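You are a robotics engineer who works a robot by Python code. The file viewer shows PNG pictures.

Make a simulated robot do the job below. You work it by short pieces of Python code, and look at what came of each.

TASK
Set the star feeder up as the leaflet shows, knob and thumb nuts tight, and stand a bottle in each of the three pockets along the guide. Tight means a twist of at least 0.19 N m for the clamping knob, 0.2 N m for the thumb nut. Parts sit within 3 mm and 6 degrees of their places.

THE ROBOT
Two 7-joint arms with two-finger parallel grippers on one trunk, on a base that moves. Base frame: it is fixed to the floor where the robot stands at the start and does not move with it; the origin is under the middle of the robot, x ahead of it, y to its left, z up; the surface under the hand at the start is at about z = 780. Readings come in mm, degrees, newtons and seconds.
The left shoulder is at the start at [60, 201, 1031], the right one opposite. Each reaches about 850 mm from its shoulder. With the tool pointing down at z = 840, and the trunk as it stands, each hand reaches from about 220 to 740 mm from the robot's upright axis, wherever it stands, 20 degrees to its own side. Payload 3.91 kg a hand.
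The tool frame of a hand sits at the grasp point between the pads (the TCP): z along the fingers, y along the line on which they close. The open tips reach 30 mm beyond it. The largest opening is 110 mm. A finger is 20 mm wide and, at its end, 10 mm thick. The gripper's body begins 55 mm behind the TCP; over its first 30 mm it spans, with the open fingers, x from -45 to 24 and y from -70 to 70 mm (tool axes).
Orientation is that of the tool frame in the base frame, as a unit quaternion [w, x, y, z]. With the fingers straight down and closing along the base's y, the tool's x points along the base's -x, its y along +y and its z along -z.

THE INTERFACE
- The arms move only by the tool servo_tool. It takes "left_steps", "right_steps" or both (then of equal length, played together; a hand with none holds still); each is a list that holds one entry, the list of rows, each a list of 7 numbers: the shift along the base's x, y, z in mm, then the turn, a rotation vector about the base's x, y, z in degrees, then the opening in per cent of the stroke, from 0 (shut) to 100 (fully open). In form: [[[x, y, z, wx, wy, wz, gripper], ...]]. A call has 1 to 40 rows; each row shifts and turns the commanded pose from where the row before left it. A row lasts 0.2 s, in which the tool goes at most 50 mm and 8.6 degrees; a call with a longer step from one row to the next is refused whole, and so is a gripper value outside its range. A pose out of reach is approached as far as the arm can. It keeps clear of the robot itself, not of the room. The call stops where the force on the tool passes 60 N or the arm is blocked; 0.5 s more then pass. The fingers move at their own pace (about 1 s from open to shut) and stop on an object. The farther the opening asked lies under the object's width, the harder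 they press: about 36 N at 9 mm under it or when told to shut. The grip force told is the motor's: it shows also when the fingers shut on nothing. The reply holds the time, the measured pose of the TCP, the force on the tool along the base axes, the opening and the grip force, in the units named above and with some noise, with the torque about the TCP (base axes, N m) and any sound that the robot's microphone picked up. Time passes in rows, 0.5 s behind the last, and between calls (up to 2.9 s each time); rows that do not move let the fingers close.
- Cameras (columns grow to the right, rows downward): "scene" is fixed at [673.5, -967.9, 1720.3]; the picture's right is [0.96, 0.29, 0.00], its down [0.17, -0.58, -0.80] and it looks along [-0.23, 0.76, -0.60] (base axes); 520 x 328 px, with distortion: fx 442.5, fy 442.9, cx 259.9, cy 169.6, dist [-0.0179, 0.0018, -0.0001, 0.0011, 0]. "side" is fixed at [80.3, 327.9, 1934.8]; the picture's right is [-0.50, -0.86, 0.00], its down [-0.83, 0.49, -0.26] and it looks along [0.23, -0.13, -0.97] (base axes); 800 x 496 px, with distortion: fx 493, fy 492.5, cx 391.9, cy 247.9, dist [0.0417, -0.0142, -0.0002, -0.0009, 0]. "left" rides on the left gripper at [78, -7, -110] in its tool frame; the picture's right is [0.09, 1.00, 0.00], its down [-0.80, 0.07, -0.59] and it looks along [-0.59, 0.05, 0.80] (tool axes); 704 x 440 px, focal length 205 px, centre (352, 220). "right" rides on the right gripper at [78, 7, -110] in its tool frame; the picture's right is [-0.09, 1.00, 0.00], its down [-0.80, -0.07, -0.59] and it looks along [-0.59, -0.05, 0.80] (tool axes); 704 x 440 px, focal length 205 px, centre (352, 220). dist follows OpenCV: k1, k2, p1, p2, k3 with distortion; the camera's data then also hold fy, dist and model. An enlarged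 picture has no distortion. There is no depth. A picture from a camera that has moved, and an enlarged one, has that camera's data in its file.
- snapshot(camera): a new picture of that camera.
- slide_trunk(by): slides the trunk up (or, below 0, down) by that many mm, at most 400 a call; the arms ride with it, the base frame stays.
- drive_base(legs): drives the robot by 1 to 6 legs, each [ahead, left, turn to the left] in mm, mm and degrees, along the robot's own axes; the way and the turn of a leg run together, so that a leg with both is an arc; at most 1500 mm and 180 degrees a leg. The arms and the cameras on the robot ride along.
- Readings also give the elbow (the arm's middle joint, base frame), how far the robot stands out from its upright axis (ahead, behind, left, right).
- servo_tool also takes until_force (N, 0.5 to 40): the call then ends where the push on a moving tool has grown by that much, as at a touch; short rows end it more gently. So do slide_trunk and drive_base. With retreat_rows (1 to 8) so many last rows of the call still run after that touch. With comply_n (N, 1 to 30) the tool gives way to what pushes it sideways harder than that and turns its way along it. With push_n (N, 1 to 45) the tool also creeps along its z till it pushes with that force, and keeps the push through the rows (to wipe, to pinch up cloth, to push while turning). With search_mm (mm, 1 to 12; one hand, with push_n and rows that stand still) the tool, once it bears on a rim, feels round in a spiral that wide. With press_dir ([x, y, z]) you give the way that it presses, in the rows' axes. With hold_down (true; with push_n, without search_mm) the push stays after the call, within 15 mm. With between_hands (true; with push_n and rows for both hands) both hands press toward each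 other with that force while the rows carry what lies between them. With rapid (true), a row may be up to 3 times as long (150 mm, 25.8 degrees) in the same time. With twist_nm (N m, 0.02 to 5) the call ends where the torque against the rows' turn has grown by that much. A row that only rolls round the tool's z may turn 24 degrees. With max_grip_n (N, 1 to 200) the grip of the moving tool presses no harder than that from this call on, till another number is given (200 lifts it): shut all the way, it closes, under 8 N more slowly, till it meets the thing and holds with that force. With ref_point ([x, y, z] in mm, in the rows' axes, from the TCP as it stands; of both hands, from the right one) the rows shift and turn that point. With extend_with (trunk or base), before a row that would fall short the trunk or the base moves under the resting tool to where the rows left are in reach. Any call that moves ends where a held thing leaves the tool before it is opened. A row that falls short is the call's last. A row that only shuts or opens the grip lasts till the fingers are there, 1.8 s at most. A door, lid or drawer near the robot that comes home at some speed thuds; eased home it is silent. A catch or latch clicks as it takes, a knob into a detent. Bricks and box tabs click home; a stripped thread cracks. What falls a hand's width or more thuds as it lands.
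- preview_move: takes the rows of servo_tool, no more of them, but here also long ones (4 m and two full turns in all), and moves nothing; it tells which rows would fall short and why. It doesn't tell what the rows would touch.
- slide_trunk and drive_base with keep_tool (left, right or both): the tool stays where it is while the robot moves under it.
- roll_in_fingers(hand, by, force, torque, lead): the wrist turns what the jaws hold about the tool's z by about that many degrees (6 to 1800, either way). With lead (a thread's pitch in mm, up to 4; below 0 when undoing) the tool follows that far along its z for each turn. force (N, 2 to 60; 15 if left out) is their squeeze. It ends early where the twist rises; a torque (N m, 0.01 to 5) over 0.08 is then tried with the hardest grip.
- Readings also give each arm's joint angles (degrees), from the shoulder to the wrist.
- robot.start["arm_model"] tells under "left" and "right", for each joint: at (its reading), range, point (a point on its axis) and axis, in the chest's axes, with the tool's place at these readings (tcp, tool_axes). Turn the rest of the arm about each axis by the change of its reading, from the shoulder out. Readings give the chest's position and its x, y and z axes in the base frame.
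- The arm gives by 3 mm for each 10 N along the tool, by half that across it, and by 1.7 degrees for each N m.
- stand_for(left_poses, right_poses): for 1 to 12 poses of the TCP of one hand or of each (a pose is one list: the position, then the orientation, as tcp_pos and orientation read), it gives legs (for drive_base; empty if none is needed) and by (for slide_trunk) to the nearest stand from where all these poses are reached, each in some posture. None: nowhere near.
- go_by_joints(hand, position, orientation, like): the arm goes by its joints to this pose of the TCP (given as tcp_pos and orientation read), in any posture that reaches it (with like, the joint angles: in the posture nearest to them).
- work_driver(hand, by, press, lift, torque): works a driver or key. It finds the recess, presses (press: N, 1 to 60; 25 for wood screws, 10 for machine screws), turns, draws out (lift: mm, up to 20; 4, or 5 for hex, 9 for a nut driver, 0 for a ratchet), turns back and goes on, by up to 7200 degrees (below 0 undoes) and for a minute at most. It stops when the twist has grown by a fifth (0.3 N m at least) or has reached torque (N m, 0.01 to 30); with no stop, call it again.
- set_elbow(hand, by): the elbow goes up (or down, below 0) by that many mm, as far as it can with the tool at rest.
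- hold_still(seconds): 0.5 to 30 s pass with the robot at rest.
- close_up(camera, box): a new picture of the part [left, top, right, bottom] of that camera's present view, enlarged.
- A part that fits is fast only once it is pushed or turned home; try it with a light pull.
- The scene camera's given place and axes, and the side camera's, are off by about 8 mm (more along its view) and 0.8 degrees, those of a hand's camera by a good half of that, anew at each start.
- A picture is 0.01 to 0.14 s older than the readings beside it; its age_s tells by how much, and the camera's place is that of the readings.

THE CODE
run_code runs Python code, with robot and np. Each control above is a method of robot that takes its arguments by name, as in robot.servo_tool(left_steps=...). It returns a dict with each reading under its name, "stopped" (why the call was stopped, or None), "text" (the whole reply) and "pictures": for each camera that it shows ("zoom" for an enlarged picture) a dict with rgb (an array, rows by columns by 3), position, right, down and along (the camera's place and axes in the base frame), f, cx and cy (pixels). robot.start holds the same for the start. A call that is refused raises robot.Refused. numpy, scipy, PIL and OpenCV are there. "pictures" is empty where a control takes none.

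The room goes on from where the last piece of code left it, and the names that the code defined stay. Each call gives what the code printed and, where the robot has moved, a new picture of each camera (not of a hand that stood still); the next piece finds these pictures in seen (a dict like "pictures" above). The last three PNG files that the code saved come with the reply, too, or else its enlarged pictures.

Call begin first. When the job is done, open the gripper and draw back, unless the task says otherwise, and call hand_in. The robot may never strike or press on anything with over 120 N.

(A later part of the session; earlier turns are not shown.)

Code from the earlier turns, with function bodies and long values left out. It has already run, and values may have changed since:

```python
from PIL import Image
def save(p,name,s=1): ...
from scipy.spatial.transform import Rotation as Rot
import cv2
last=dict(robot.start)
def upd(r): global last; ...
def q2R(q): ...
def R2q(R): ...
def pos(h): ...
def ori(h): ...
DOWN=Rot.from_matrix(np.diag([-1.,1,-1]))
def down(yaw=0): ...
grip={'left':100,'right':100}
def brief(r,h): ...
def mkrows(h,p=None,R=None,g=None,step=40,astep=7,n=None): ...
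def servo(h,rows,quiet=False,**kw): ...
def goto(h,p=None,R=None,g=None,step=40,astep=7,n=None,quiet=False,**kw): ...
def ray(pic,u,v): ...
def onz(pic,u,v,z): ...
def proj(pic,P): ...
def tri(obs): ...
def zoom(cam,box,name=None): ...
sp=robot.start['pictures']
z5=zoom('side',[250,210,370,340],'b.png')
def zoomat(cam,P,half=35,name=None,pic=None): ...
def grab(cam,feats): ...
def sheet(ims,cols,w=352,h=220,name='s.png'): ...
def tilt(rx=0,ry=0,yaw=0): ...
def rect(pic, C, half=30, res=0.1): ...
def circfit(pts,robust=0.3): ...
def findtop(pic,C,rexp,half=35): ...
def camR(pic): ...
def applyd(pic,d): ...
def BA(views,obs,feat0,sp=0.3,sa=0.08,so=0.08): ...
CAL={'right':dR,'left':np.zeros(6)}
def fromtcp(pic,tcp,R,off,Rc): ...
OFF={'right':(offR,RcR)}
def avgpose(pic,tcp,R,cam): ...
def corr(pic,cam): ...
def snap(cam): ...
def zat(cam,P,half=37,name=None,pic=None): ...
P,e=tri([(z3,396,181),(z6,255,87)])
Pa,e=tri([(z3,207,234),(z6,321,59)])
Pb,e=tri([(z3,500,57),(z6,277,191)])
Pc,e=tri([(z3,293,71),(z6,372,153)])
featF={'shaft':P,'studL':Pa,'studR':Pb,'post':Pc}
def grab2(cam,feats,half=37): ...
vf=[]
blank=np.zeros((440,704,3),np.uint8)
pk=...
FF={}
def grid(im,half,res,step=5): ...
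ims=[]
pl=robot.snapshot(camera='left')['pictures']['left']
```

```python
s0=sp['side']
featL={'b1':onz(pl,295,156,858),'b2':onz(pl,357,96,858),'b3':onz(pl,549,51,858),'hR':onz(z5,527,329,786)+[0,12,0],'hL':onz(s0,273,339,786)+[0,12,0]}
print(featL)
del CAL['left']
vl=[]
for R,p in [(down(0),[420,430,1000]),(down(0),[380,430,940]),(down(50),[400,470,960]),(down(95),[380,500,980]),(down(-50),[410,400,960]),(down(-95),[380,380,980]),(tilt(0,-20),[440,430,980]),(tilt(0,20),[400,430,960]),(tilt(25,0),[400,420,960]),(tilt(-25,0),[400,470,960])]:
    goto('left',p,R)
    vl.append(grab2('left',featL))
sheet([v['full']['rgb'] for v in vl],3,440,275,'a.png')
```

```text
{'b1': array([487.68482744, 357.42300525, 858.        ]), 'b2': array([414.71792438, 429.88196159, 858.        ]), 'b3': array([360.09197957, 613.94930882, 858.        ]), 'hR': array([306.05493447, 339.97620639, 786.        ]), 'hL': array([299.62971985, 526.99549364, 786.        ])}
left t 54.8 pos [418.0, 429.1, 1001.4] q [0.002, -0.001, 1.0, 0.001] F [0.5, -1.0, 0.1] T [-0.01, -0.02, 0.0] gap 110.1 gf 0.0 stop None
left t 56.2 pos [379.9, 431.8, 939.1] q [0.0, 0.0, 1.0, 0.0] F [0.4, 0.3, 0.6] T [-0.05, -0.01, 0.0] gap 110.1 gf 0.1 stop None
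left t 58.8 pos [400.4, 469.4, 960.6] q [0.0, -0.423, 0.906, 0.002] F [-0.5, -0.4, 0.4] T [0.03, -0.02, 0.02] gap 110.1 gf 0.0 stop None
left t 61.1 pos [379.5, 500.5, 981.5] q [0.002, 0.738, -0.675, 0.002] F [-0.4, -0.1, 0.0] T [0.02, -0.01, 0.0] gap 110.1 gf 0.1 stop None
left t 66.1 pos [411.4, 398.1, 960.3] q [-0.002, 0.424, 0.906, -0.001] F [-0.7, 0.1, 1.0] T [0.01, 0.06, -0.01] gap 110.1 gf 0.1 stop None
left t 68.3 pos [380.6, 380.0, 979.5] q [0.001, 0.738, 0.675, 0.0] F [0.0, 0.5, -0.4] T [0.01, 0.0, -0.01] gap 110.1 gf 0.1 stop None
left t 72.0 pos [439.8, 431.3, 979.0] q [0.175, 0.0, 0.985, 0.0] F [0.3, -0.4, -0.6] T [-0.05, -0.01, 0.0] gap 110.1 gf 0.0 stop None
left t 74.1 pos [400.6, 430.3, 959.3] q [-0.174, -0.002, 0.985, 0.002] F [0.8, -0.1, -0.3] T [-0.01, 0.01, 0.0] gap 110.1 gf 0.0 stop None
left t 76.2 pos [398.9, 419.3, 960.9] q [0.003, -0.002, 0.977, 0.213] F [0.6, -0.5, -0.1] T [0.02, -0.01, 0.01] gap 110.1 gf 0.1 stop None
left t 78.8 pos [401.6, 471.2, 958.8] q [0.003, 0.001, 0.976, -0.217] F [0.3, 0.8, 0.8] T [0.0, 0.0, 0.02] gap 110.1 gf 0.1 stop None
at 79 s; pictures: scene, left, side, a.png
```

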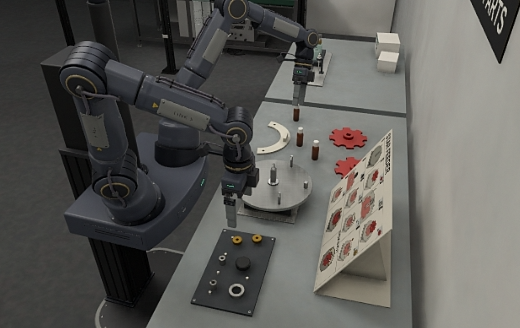

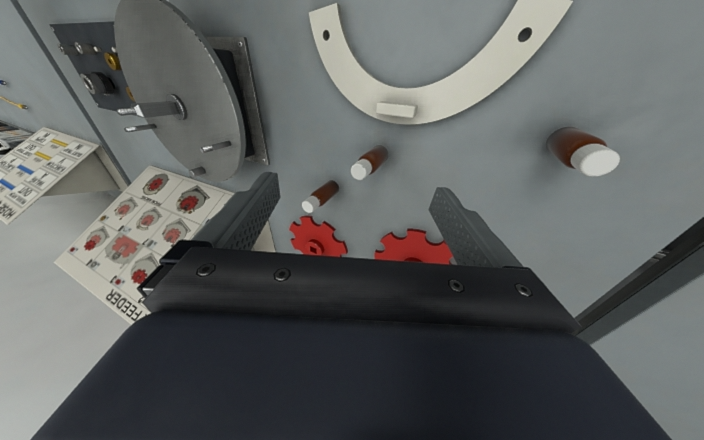

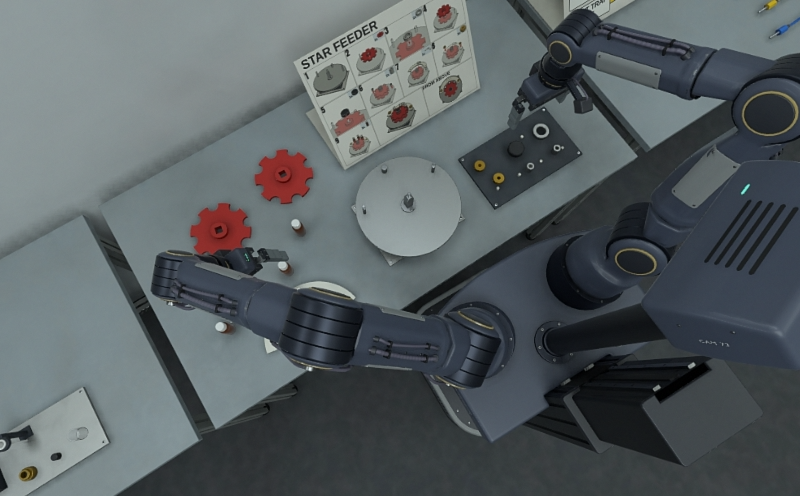

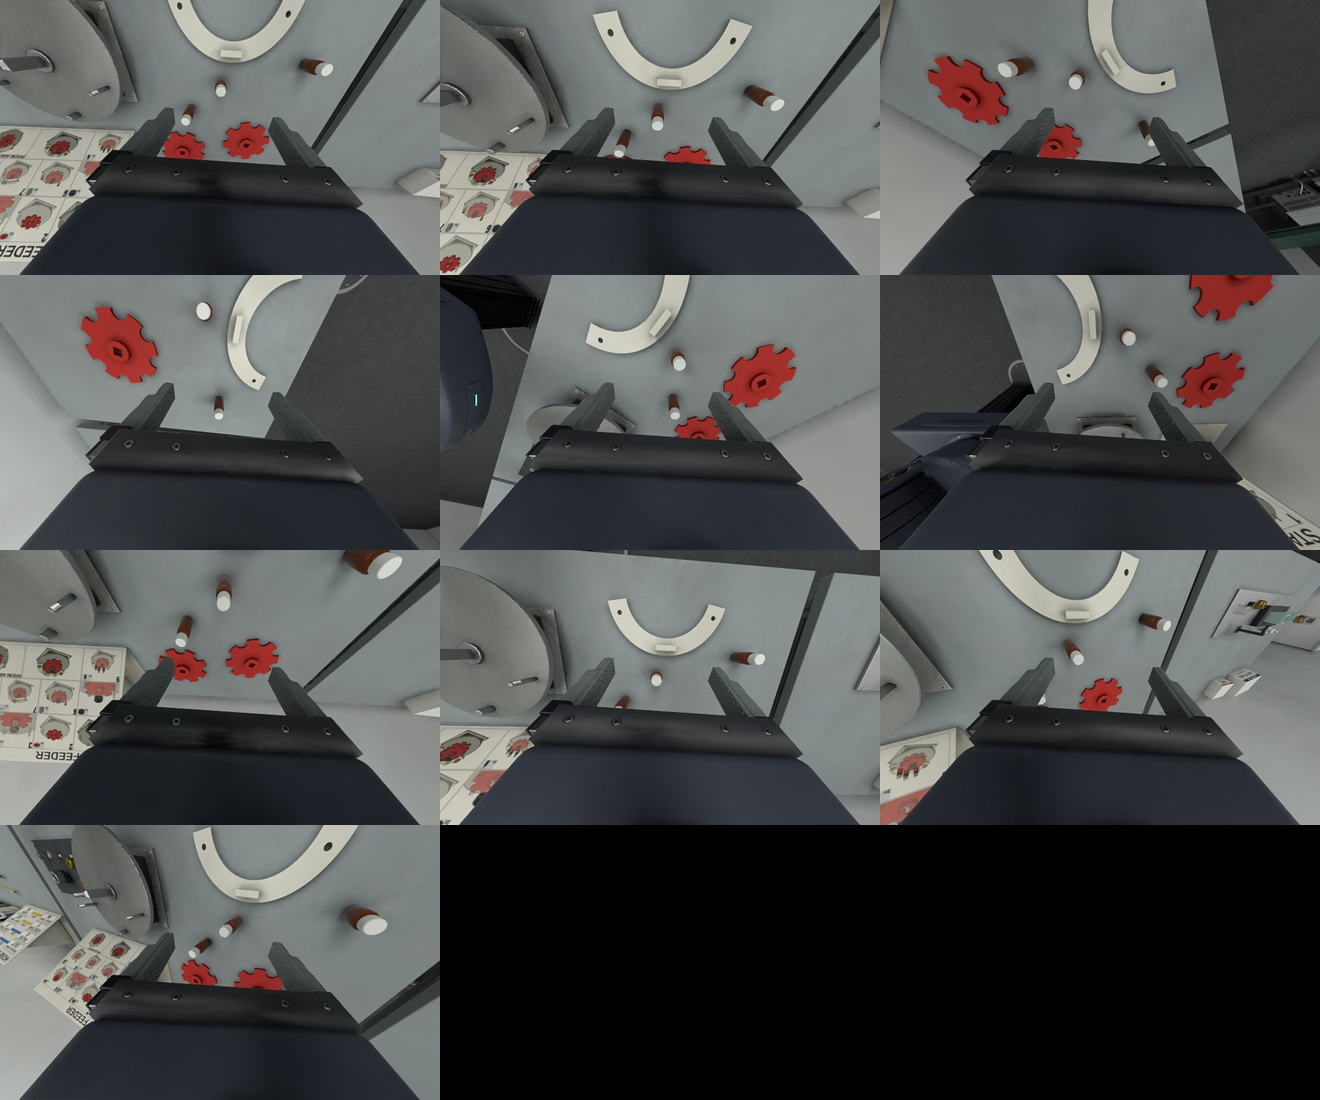

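```python
def findc(pic,C,rexp,dark=False,half=30,frac=0.9,ch=0,tol=0.25):
    im,toW=rect(pic,C,half,0.1)
    g=cv2.GaussianBlur(im[...,ch].astype(np.float32),(0,0),1.5)
    n=g.shape[0]
    if dark:
        hi=np.percentile(g,90); m=(g<hi*0.75)
    else:
        hi=np.percentile(g,97); m=g>hi*frac
    cs,_=cv2.findContours(m.astype(np.uint8),cv2.RETR_LIST,cv2.CHAIN_APPROX_NONE)
    best=None
    for c in cs:
        if len(c)<100: continue
        cc,r,e=circfit(c[:,0,:],2)
        if abs(r/10-rexp)<rexp*tol and (best is None or e<best[2]): best=(cc,r,e)
    if best is None: return None,im
    im=im.copy();cv2.circle(im,tuple(np.round(best[0]).astype(int).tolist()),int(best[1]),(255,0,0),2)
    return (toW(*best[0]),best[1]/10,best[2]/10),im
obsL=[];ims=[]
for i,v in enumerate(vl):
    for k in featL:
        if k not in v['z']: continue
        res,im=findc(v['z'][k],featL[k],9.5 if k[0]=='b' else 4.5,dark=k[0]=='h',frac=0.92); ims.append(im)
        if res is not None:
            print(i,k,np.round(res[0],1),round(res[1],2),round(res[2],2))
            if res[2]<0.2: obsL.append((i,k,res[0],res[1]))
sheet(ims,9,140,140,'a.png')
```

```text
0 b1 [489.5 356.  858. ] 9.08 0.12
0 b2 [416.1 429.7 858. ] 9.11 0.1
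0 b3 [361.9 614.3 858. ] 9.05 0.14
0 hR [293.1 344.2 786. ] 4.89 0.03
0 hL [286. 543. 786.] 4.92 0.03
1 b1 [490.2 354.9 858. ] 9.02 0.16
1 b2 [417.  428.6 858. ] 9.11 0.12
1 b3 [362.8 613.6 858. ] 9.15 0.16
1 hR [294.  342.9 786. ] 4.9 0.03
1 hL [287.  542.2 786. ] 4.93 0.03
2 b1 [489.  349.8 858. ] 9.03 0.12
2 b2 [415.9 423.1 858. ] 9.05 0.11
2 b3 [362.  607.2 858. ] 8.67 2.5
2 hL [285.9 536.4 786. ] 4.91 0.03
3 b2 [418.5 418.5 858. ] 9.02 0.11
3 b3 [363.8 602.8 858. ] 8.88 0.13
3 hL [287.3 531.4 786. ] 4.93 0.03
4 b1 [495.3 359.4 858. ] 9.1 0.13
4 b2 [421.6 433.1 858. ] 9.06 0.12
4 hR [298.9 347.3 786. ] 4.88 0.03
5 b1 [500.1 356.9 858. ] 9.04 0.13
5 b2 [426.3 430.5 858. ] 8.98 0.12
5 hR [304.6 344.6 786. ] 4.85 0.03
6 b1 [485.8 357.6 858. ] 8.99 0.14
6 b2 [413.  430.3 858. ] 9.0 0.12
6 b3 [358.9 613.7 858. ] 9.02 0.16
7 b1 [485.4 360.1 858. ] 9.01 2.01
7 b2 [420.5 429.7 858. ] 9.18 0.11
7 b3 [365.8 615.3 858. ] 9.08 0.14
7 hR [296.5 343.3 786. ] 4.92 0.03
7 hL [289.5 543.3 786. ] 4.93 0.03
8 b1 [491.7 353.4 858. ] 9.09 3.17
8 b2 [417.6 427.8 858. ] 9.16 0.16
8 b3 [362.7 614.4 858. ] 9.18 0.18
8 hL [286.2 542.4 786. ] 4.96 0.03
9 b1 [489.7 358.9 858. ] 9.01 0.14
9 b2 [416.7 431.6 858. ] 9.02 0.12
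9 b3 [362.2 614.6 858. ] 8.86 0.13
9 hR [295.2 345.8 786. ] 4.84 0.03
9 hL [287.7 543.  786. ] 4.9 0.03
at 79 s; pictures: a.png
```

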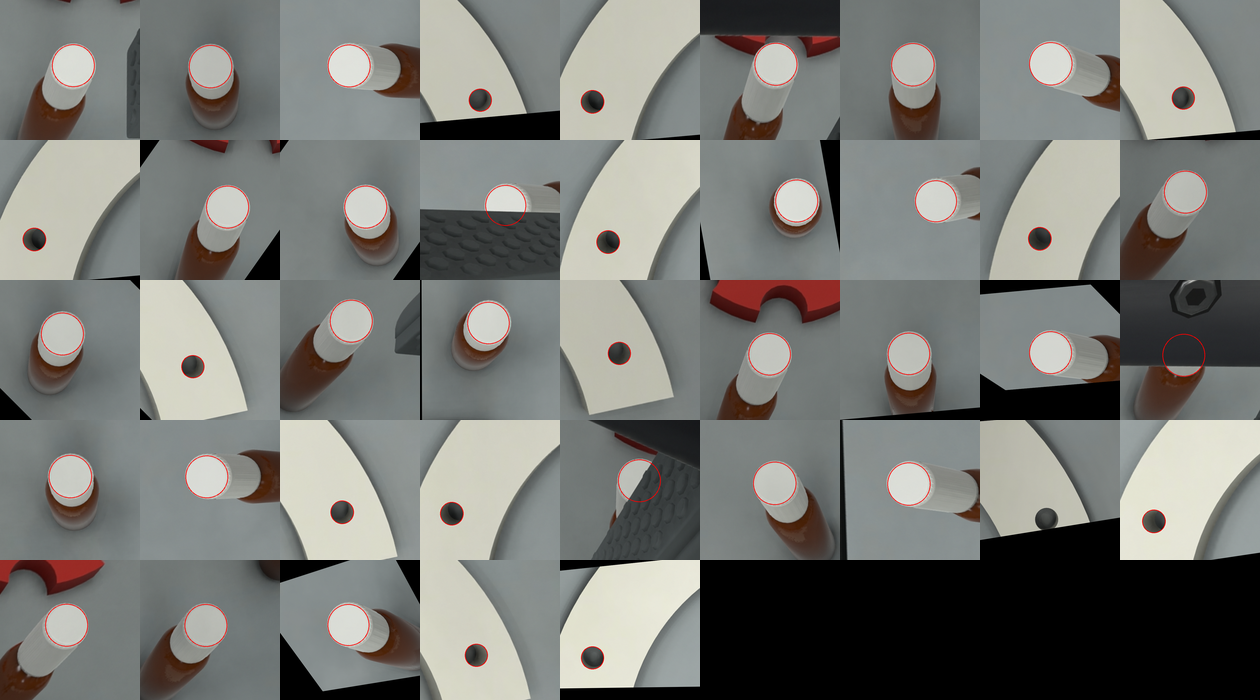

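```python
offs=np.array([v['R'].as_matrix().T@(v['full']['position']-v['tcp']) for v in vl]);offL=offs.mean(0)
RcL=Rot.from_matrix([v['R'].as_matrix().T@camR(v['full']) for v in vl]).mean()
print(offL,offs.std(0))
OFF['left']=(offL,RcL)
vl3=[{'z':{k:avgpose(p,v['tcp'],v['R'],'left') for k,p in v['z'].items()}} for v in vl]
obsL3=[(i,k,onz(vl3[i]['z'][k],*proj(vl[i]['z'][k],P),P[2]),r) for i,k,P,r in obsL]
dL,FL=BA(vl3,obsL3,featL,sp=0.35,sa=0.06,so=0.1)
CAL['left']=dL
print(np.linalg.norm(FL['hL']-FL['hR']),np.linalg.norm((FF['studL']-FF['studR'])[:2]))
plc=applyd(pl,dL)
W={'A':onz(plc,290,222,798),'B':onz(plc,398,208,798)};print(W)
vw=[]
for R,p in [(down(0),[600,420,980]),(down(0),[640,480,930]),(down(0),[650,335,930])]:
    print(robot.preview_move(left_steps=[mkrows('left',p,R)])['text'])
```

```text
[  78.73774352   -7.62417567 -110.06075423] [0.73143066 0.9433343  0.967057  ]
delta [-3.35  0.07 10.37  0.02 -0.02 -0.47] sd [0.27 0.46 0.73 0.05 0.08 0.1 ]
b1 [494.78 354.09 853.43] [0.72 0.53 0.84]
b2 [421.73 426.13 853.79] [0.32 0.24 0.74]
b3 [367.09 606.49 853.49] [0.4  0.89 0.83]
hL [293.82 535.   785.36] [0.48 0.57 1.08]
hR [301.94 341.37 785.14] [0.46 0.55 1.12]
view noise
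[[-0.05 -0.07  0.48 -0.03  0.    0.01]
 [-0.22  0.24 -0.42 -0.    0.03 -0.  ]
 [ 0.33  0.17 -0.28  0.02  0.06 -0.04]
 [-0.1  -0.12  0.78  0.01 -0.05  0.03]
 [ 0.08  0.1   0.49 -0.01  0.01  0.02]
 [ 0.24  0.17 -0.5  -0.01 -0.01 -0.03]
 [-0.11  0.04  0.02 -0.    0.   -0.02]
 [-0.01 -0.27 -0.21  0.    0.03 -0.02]
 [-0.21 -0.16  0.3  -0.   -0.04 -0.01]
 [ 0.06 -0.09 -0.38  0.03 -0.03  0.04]]
rms obs 0.03683980089378754
193.80141091821352 195.16720134452237
{'A': array([644.1267756 , 322.47395217, 798.        ]), 'B': array([592.51292588, 520.55114641, 798.        ])}
every row is in reach
every row is in reach
every row is in reach
at 79 s; pictures: scene, side
```

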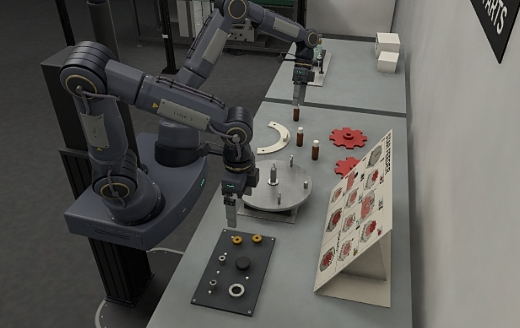

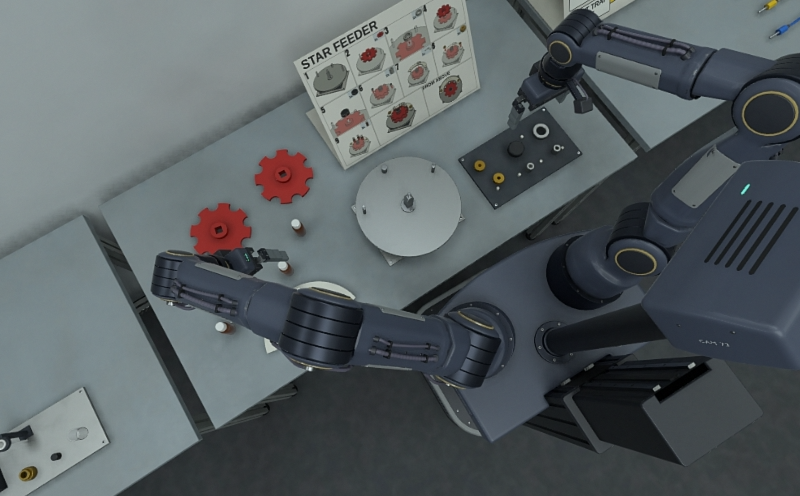

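```python
def grabW(R,p):
    goto('left',p,R)
    d=grab2('left',W,37)
    d['w']={k:zat('left',W[k],75,pic=d['full']) for k in W}
    return d
for R,p in [(down(0),[560,420,990]),(down(0),[650,515,920]),(down(0),[665,335,920])]:
    vw.append(grabW(R,p))
ims=[]
for k,i in (('A',0),('A',2),('B',0),('B',1)):
    im,_=rect(vw[i]['w'][k],[*W[k][:2],788],85,0.34);ims.append(grid(im,85,.34,10))
sheet(ims,2,500,500,'a.png')
ims=[]
for k,i in (('A',0),('A',2),('B',0),('B',1)):
    im,_=rect(vw[i]['z'][k],[*W[k][:2],802],30,0.12);ims.append(grid(im,30,.12,5))
sheet(ims,2,500,500,'b.png')
```

```text
left t 80.7 pos [559.5, 418.4, 992.8] q [-0.003, 0.0, 1.0, 0.004] F [0.4, 0.8, 0.6] T [-0.03, 0.01, 0.01] gap 110.1 gf 0.0 stop None
left t 82.6 pos [631.2, 497.6, 932.0] q [0.001, 0.0, 1.0, -0.002] F [0.1, 0.1, -0.3] T [0.01, -0.01, 0.02] gap 110.1 gf 0.1 stop None
left t 84.9 pos [665.4, 333.4, 921.0] q [0.0, 0.0, 1.0, 0.001] F [-0.3, 0.3, -0.1] T [0.0, 0.02, -0.01] gap 110.1 gf 0.1 stop None
at 85 s; pictures: scene, left, side, a.png, b.png
```

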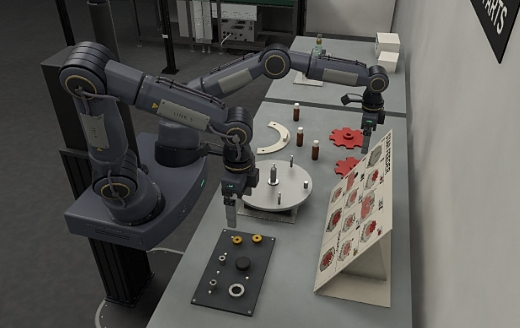

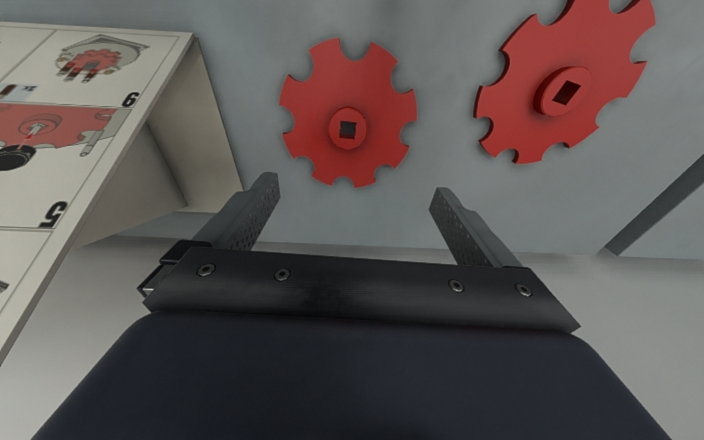

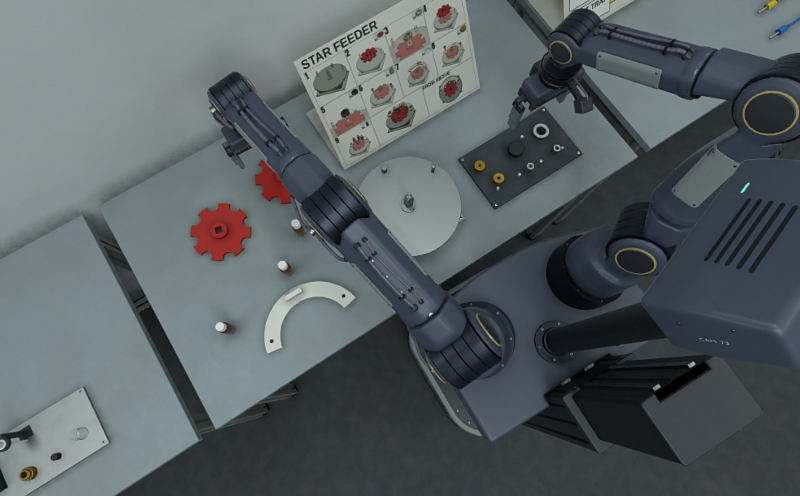

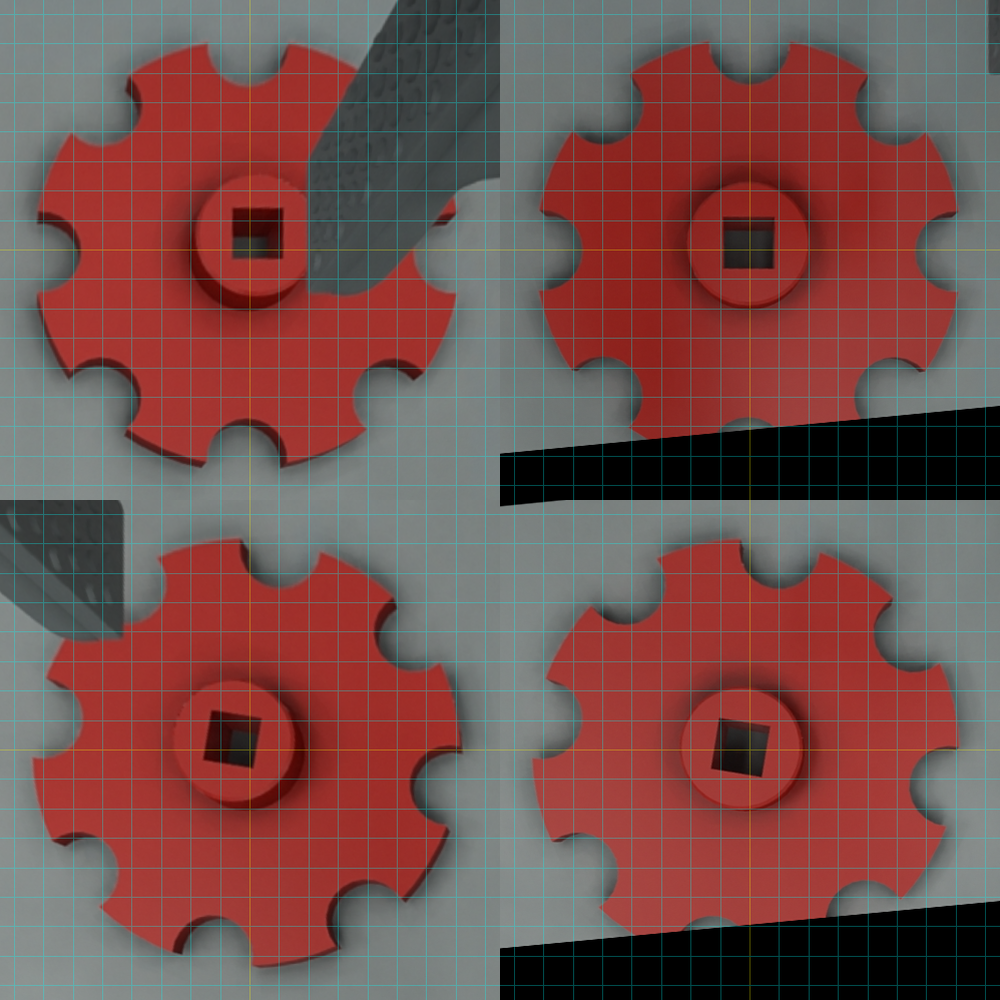

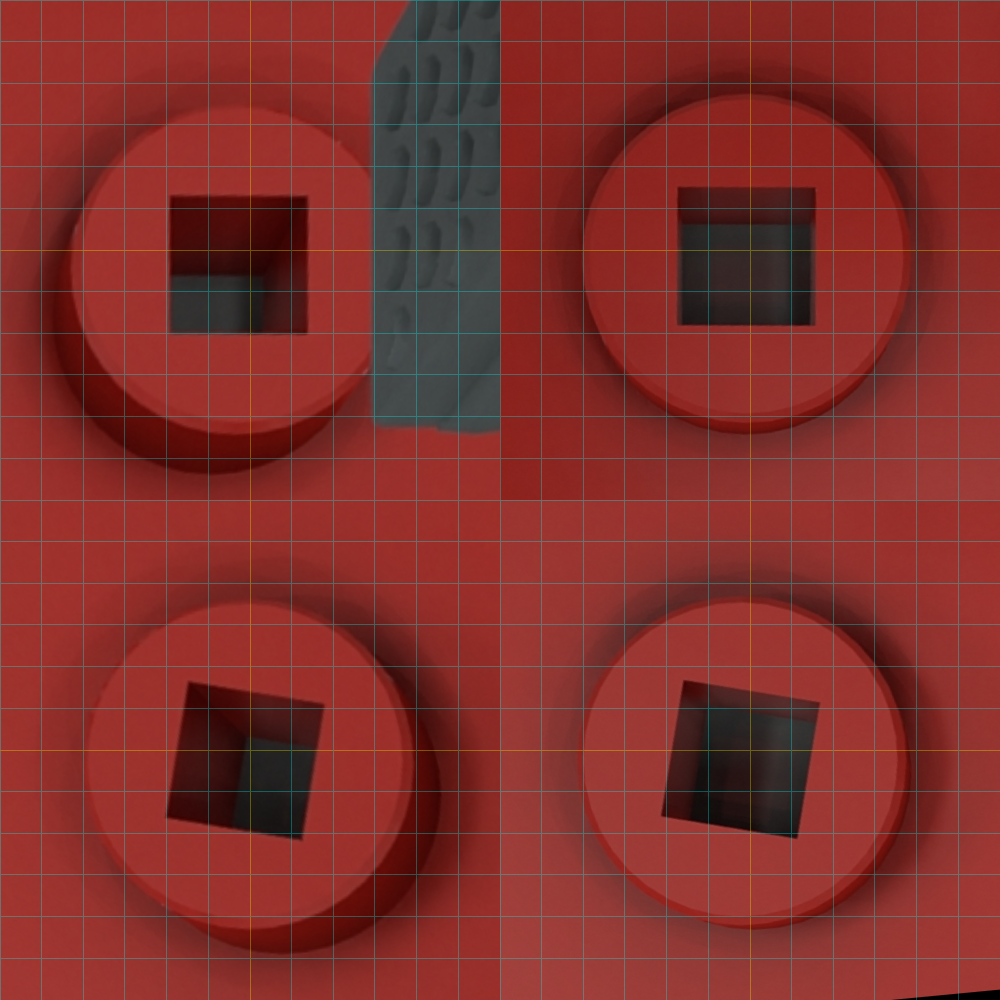

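```python
W={'A':np.array([644,322.9,799.]),'B':np.array([592,522.1,799.])}
goto('left',[560,335,1000])
goto('right',[380,-260,1020])
vfl=[]
for R,p in [(down(0),[470,106,1000]),(down(0),[410,106,975]),(down(-45),[440,60,990])]:
    goto('left',p,R)
    vfl.append(grab2('left',FF))
ims=[]
for v in vfl:
  for k in FF:
    if k in v['z']:
        im,_=rect(v['z'][k],FF[k],17.6,0.1);ims.append(grid(im,17.6,.1))
    else: ims.append(blank)
sheet(ims,4,352,352,'a.png')
```

```text
left t 86.7 pos [558.7, 336.3, 999.2] q [0.001, 0.0, 1.0, 0.001] F [-0.6, 0.2, -1.0] T [0.0, -0.01, -0.02] gap 110.1 gf 0.0 stop None
right t 87.9 pos [379.0, -261.2, 1020.0] q [-0.001, -0.002, 1.0, 0.001] F [0.7, -0.4, 0.0] T [0.02, 0.04, 0.01] gap 110.0 gf 0.0 stop None
left t 89.9 pos [471.1, 104.8, 1002.2] q [0.0, 0.0, 1.0, 0.001] F [-0.5, -0.1, -0.5] T [0.0, 0.01, -0.01] gap 110.1 gf 0.0 stop None
left t 91.4 pos [409.0, 106.5, 974.6] q [0.001, 0.0, 1.0, 0.001] F [-0.6, 1.4, 0.6] T [-0.03, 0.01, -0.01] gap 110.1 gf 0.0 stop None
left t 94.4 pos [440.4, 58.7, 988.4] q [0.001, 0.383, 0.924, -0.001] F [1.0, 0.2, 0.4] T [-0.01, -0.03, 0.03] gap 110.1 gf 0.1 stop None
at 95 s; pictures: scene, right, left, side, a.png
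```

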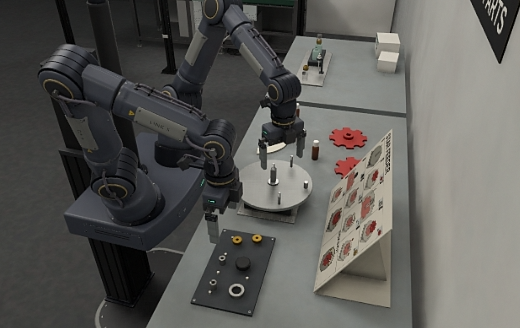

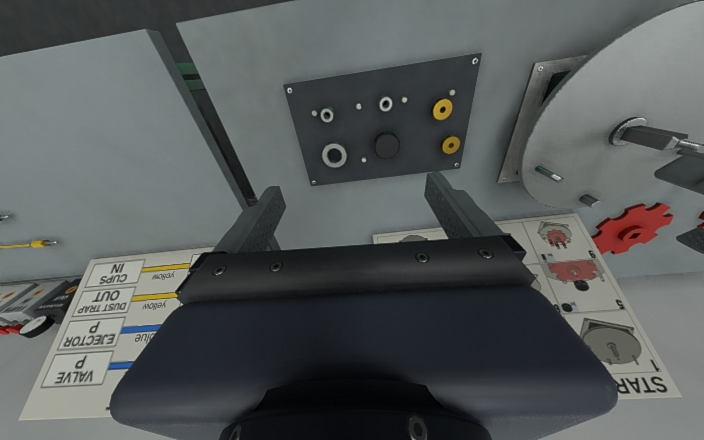

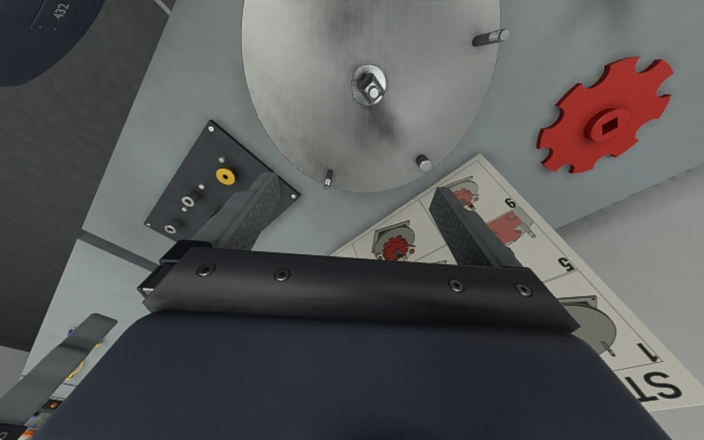

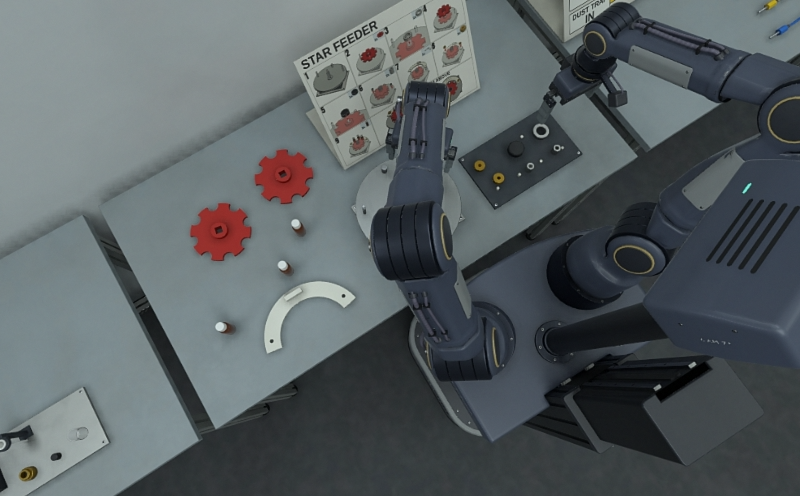

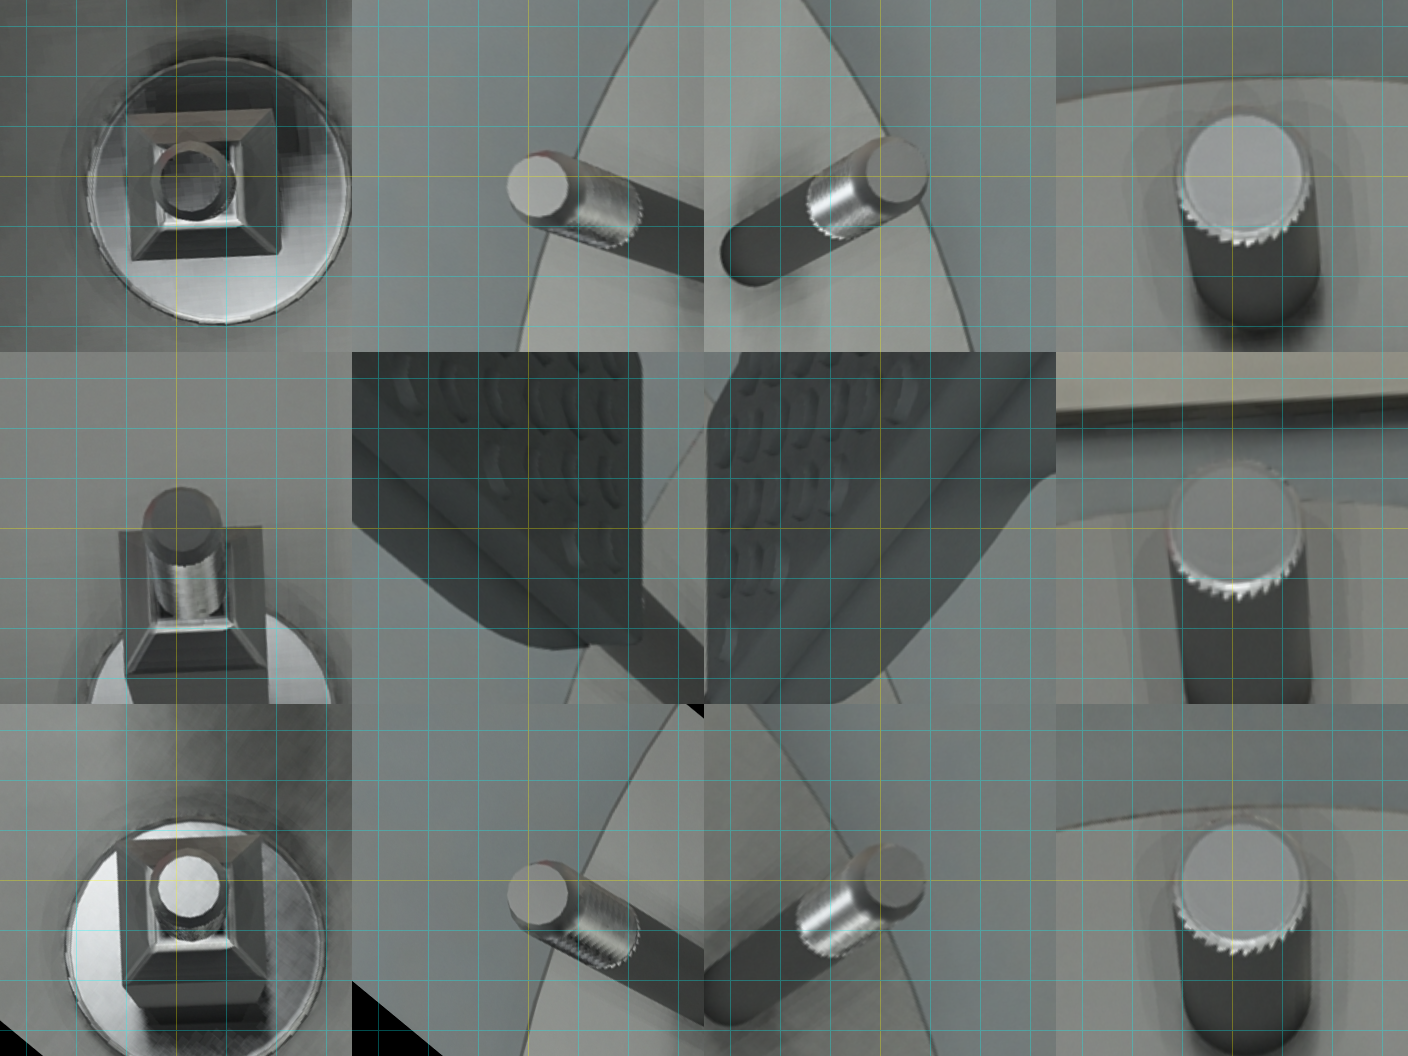

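```python
SH=np.array([403.0,105.4,911]);SL=np.array([439.5,204.2,880.5]);SR=np.array([447.0,9.2,880.5]);YAW=2.2
goto('left',[450,250,1000],down(0),g=58)
goto('left',[644,323,900],down(0))
print(robot.preview_move(left_steps=[mkrows('left',[644,323,815])])['text'])
print(robot.preview_move(left_steps=[mkrows('left',[592,522,815],down(-9))])['text'])
goto('left',[644,323,845],down(0),step=25)
print(last['text'])
def wheelview(C,name='a.png',cam='left',half=30):
    p=zat(cam,C,45);im,toW=rect(p,C,half,2*half/600);Image.fromarray(grid(im,half,2*half/600)).save(name);return p
p=wheelview(W['A'])
```

```text
left t 97.4 pos [448.7, 250.3, 1000.0] q [-0.001, 0.0, 1.0, -0.001] F [-0.5, -0.6, -0.5] T [-0.02, -0.01, 0.01] gap 64.3 gf 0.0 stop None
left t 99.2 pos [645.1, 323.9, 901.1] q [-0.001, 0.0, 1.0, -0.002] F [0.0, 0.3, 0.7] T [-0.01, -0.01, -0.01] gap 64.3 gf 0.0 stop None
every row is in reach
every row is in reach
left t 100.4 pos [644.2, 323.0, 843.5] q [0.003, 0.001, 1.0, 0.0] F [-0.2, 0.7, -0.7] T [0.04, 0.02, -0.01] gap 64.3 gf 0.0 stop None
time: 100.4
left_tcp_pos: [644.2, 323.0, 843.5]
left_orientation: [0.003, 0.001, 1.0, 0.0]
left_contact_force: [-0.2, 0.7, -0.7]
left_ft_torque: [0.04, 0.02, -0.01]
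left_finger_gap: 64.3
left_grip_force: 0.0
left_joint angles: [5.7, 61.7, -12.2, 47.9, -9.6, 66.9, -7.8]
left_elbow: [355.6, 281.2, 1170.2]
right_tcp_pos: [379.0, -261.1, 1020.0]
right_orientation: [-0.001, -0.002, 1.0, 0.001]
right_contact_force: [0.7, 0.3, -0.5]
right_ft_torque: [-0.01, 0.01, -0.02]
right_finger_gap: 110.0
right_grip_force: 0.0
right_joint angles: [-21.6, 6.3, -21.3, 109.2, -19.3, 66.3, 8.2]
right_elbow: [95.2, -303.0, 1352.9]
left joints allow a turn about the tool's z of: [180.0, -200.0]
trunk travel left (down, up): [-475.0, 115.0]
robot x, y, heading: [-2.6, 2.6, 0.2]
stands out: [689.0, 287.0, 379.0, 367.0]
chest position: [2.1, 0.9, 1031.3]
chest axes: [[1.0, 0.0, -0.0021], [0.0, 1.0, -0.0001], [0.0021, 0.0001, 1.0]]
at 100 s; pictures: scene, left, side, a.png
```

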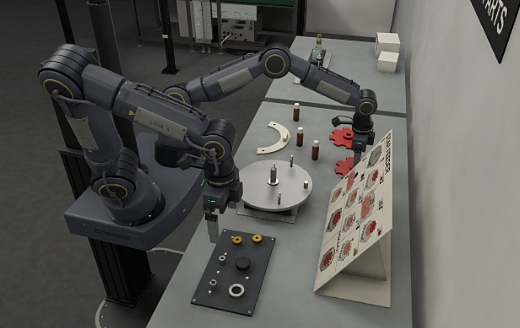

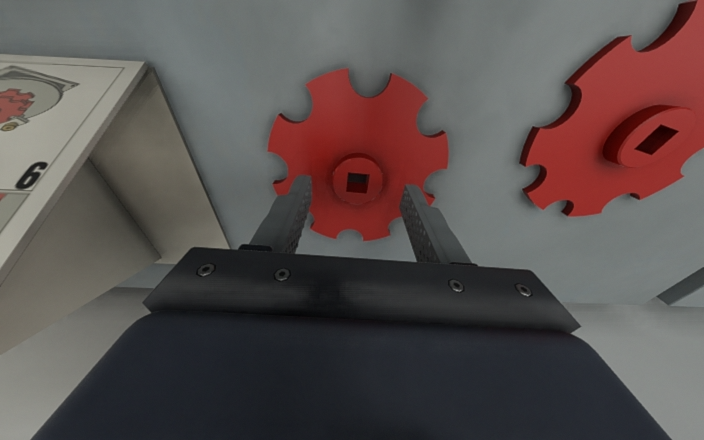

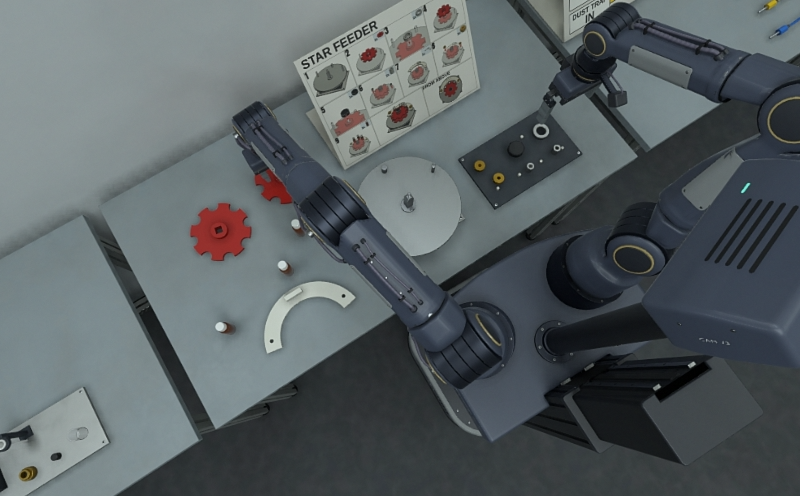

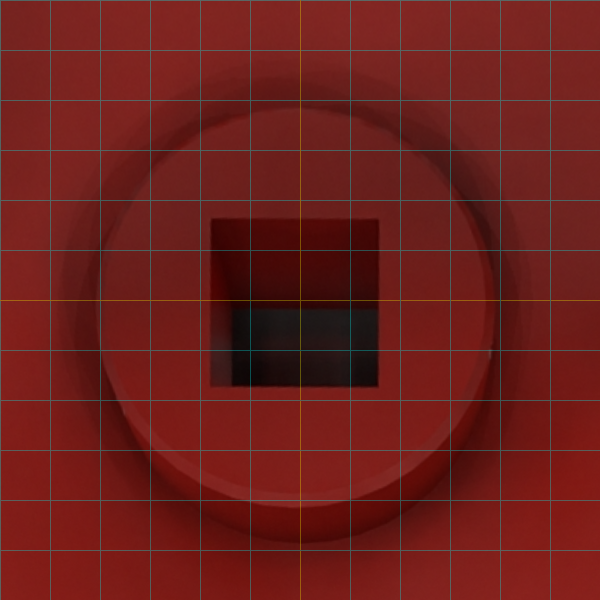

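```python
def rel(h,d,w=(0,0,0),g=None,n=1,**kw):
    if g is None: g=grip[h]
    return servo(h,[list(map(float,list(np.array(d)/n)+list(np.array(w)/n)+[g]))]*n,**kw)
r=rel('left',[0,0,-34],n=17,until_force=4)
print(r['text'][:300])
```

```text
left t 104.1 pos [643.5, 322.0, 817.6] q [0.003, 0.001, 1.0, 0.0] F [0.1, -0.7, 0.6] T [0.0, 0.03, -0.02] gap 64.3 gf 0.1 stop stopped in row 16 (left hand): the force on the tool changed by as much as was asked; the commanded pose now lies on the row's line, as far along as the tool got
time: 104.1
left_tcp_pos: [643.5, 322.0, 817.6]
left_orientation: [0.003, 0.001, 1.0, 0.0]
left_contact_force: [0.1, -0.7, 0.6]
left_ft_torque: [0.0, 0.03, -0.02]
left_finger_gap: 64.3
left_grip_force: 0.1
left_joint angles: [6.5, 64.0, -12.2, 48.2, -9.6, 64.3, -7.7]
left_elbow: [359.7, 284.7, 1157.
at 104 s; pictures: scene, left, side
```

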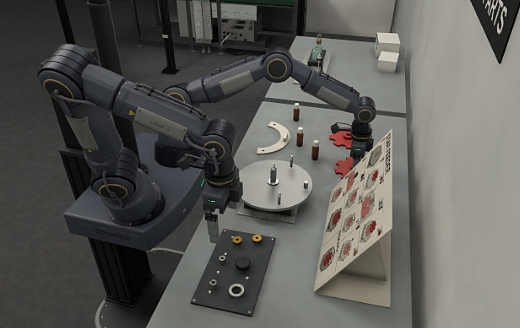

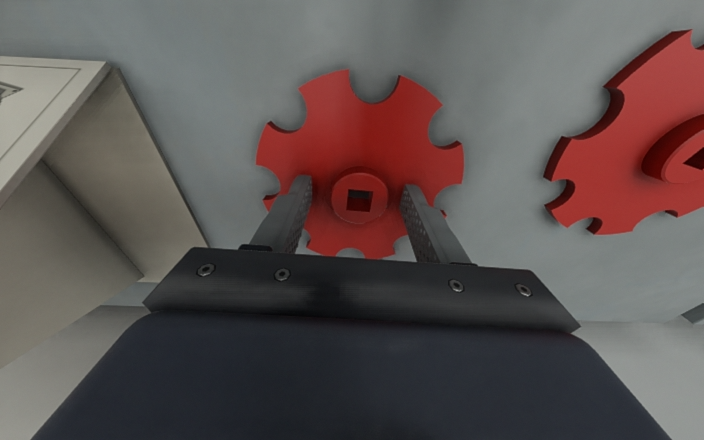

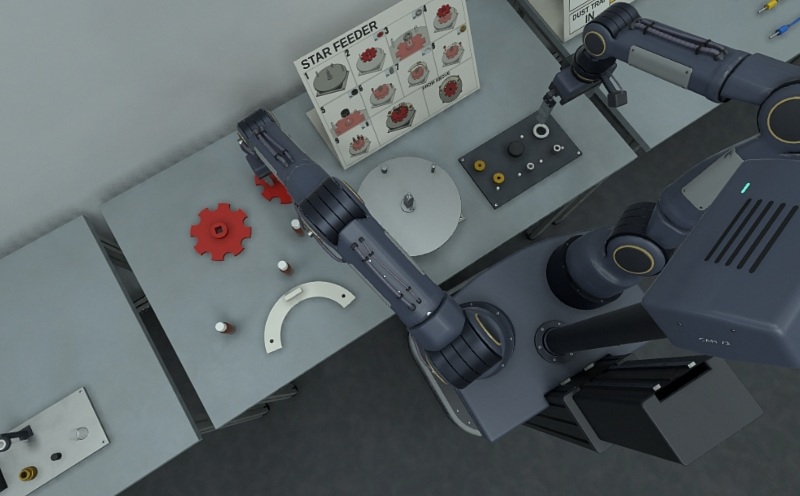

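```python
goto('left',[644,323.2,818.6],down(0))
rel('left',[0,0,0],g=0)
rel('left',[0,0,30],n=3)
upd(robot.hold_still(seconds=1));print(last['left_mean force'],last['left_tcp_pos'])
def inhand(cam,dz,half=30,name='a.png',res=None,step=5,zh=45):
    # rectified view in the tool's frame; dz = distance of the plane beyond the TCP
    pic=snap(cam);C=pos(cam)+ori(cam).apply([0,0,dz])
    raw=robot.snapshot(camera=cam)['pictures'][cam]
    p=zoomat(cam,C,zh,pic=pic)
    off,Rc=OFF[cam];q=dict(p);q['position']=DOWN.apply(off);q['right'],q['down'],q['along']=(DOWN*Rc).as_matrix().T
    q=applyd(q,CAL[cam])
    res=res or 2*half/600
    im,toW=rect(q,[0,0,-dz],half,res)
    if name: Image.fromarray(grid(im,half,res,step)).save(name)
    return q
q=inhand('left',19.6)
```

```text
left t 104.8 pos [645.1, 323.3, 818.9] q [-0.001, 0.0, 1.0, 0.002] F [-0.2, 0.5, 0.3] T [-0.04, 0.01, -0.01] gap 64.3 gf 0.1 stop None
left t 105.8 pos [645.1, 323.0, 819.2] q [-0.002, 0.0, 1.0, 0.001] F [0.1, 0.2, 0.4] T [0.02, 0.07, -0.01] gap 39.2 gf 35.9 stop None
left t 106.8 pos [644.2, 321.8, 848.0] q [-0.002, 0.001, 1.0, 0.001] F [-0.5, -0.7, -0.4] T [0.01, 0.03, -0.03] gap 39.2 gf 35.7 stop None
[0.09, -0.04, -1.89] [644.1, 321.9, 847.7]
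at 108 s; pictures: scene, left, side, a.png
```

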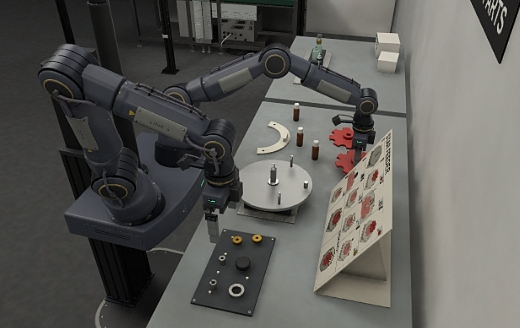

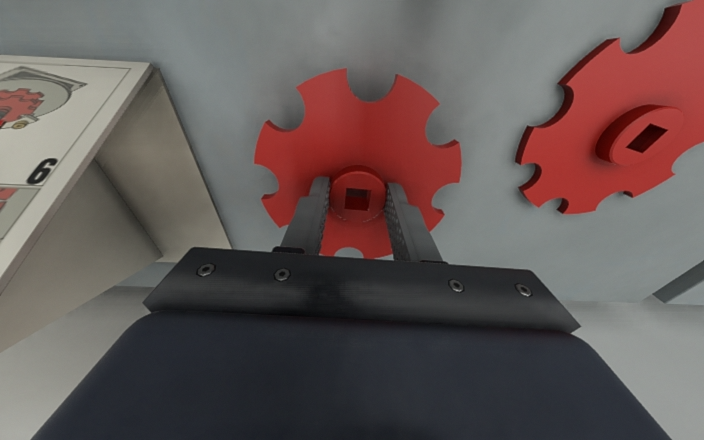

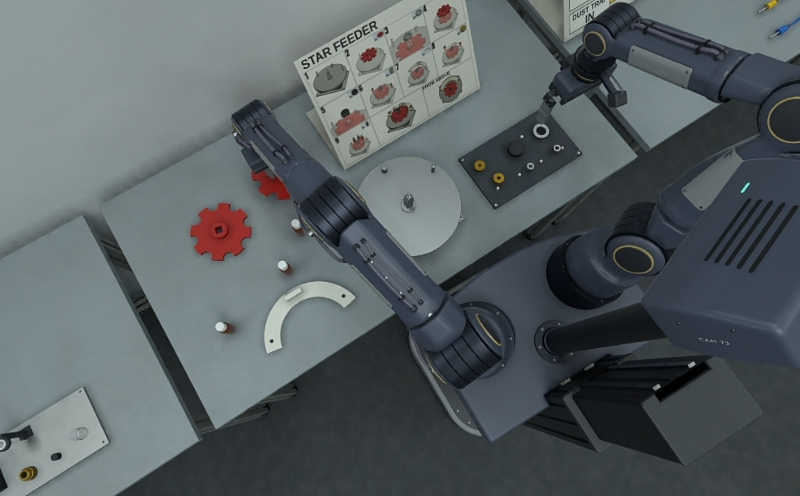

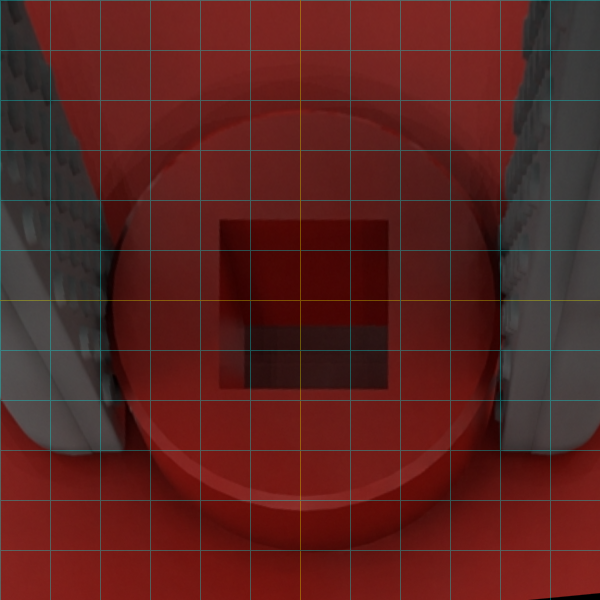

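```python
goto('left',[620,330,990],step=30)
goto('left',[450,290,995],step=30)
goto('left',[SH[0],SH[1],995],down(YAW),step=30)
goto('left',[SH[0],SH[1],958],down(YAW),step=15)
goto('left',[SH[0],SH[1],956],down(YAW),step=15)
q=inhand('left',19.6)
zoom('scene',[235,130,315,210],'b.png');
```

```text
left t 109.3 pos [620.7, 330.7, 993.4] q [-0.002, 0.001, 1.0, 0.002] F [0.5, -0.3, -1.7] T [-0.01, 0.0, 0.02] gap 39.2 gf 36.4 stop None
left t 110.9 pos [449.0, 290.8, 993.2] q [-0.002, 0.0, 1.0, 0.001] F [0.4, -0.2, -2.4] T [-0.01, 0.0, 0.01] gap 39.2 gf 36.1 stop None
left t 112.8 pos [402.1, 105.2, 995.3] q [-0.003, -0.019, 1.0, 0.0] F [-0.1, 0.2, -2.4] T [0.02, -0.01, 0.0] gap 39.2 gf 36.3 stop None
left t 114.0 pos [404.6, 104.6, 956.9] q [0.003, -0.018, 1.0, 0.002] F [0.2, 0.6, -2.2] T [0.0, 0.04, -0.05] gap 39.2 gf 36.7 stop None
left t 114.4 pos [403.4, 107.2, 957.1] q [0.002, -0.023, 1.0, -0.003] F [0.6, -0.4, -1.3] T [0.0, -0.02, 0.03] gap 39.2 gf 36.2 stop None
at 114 s; pictures: scene, left, side, a.png, b.png
```

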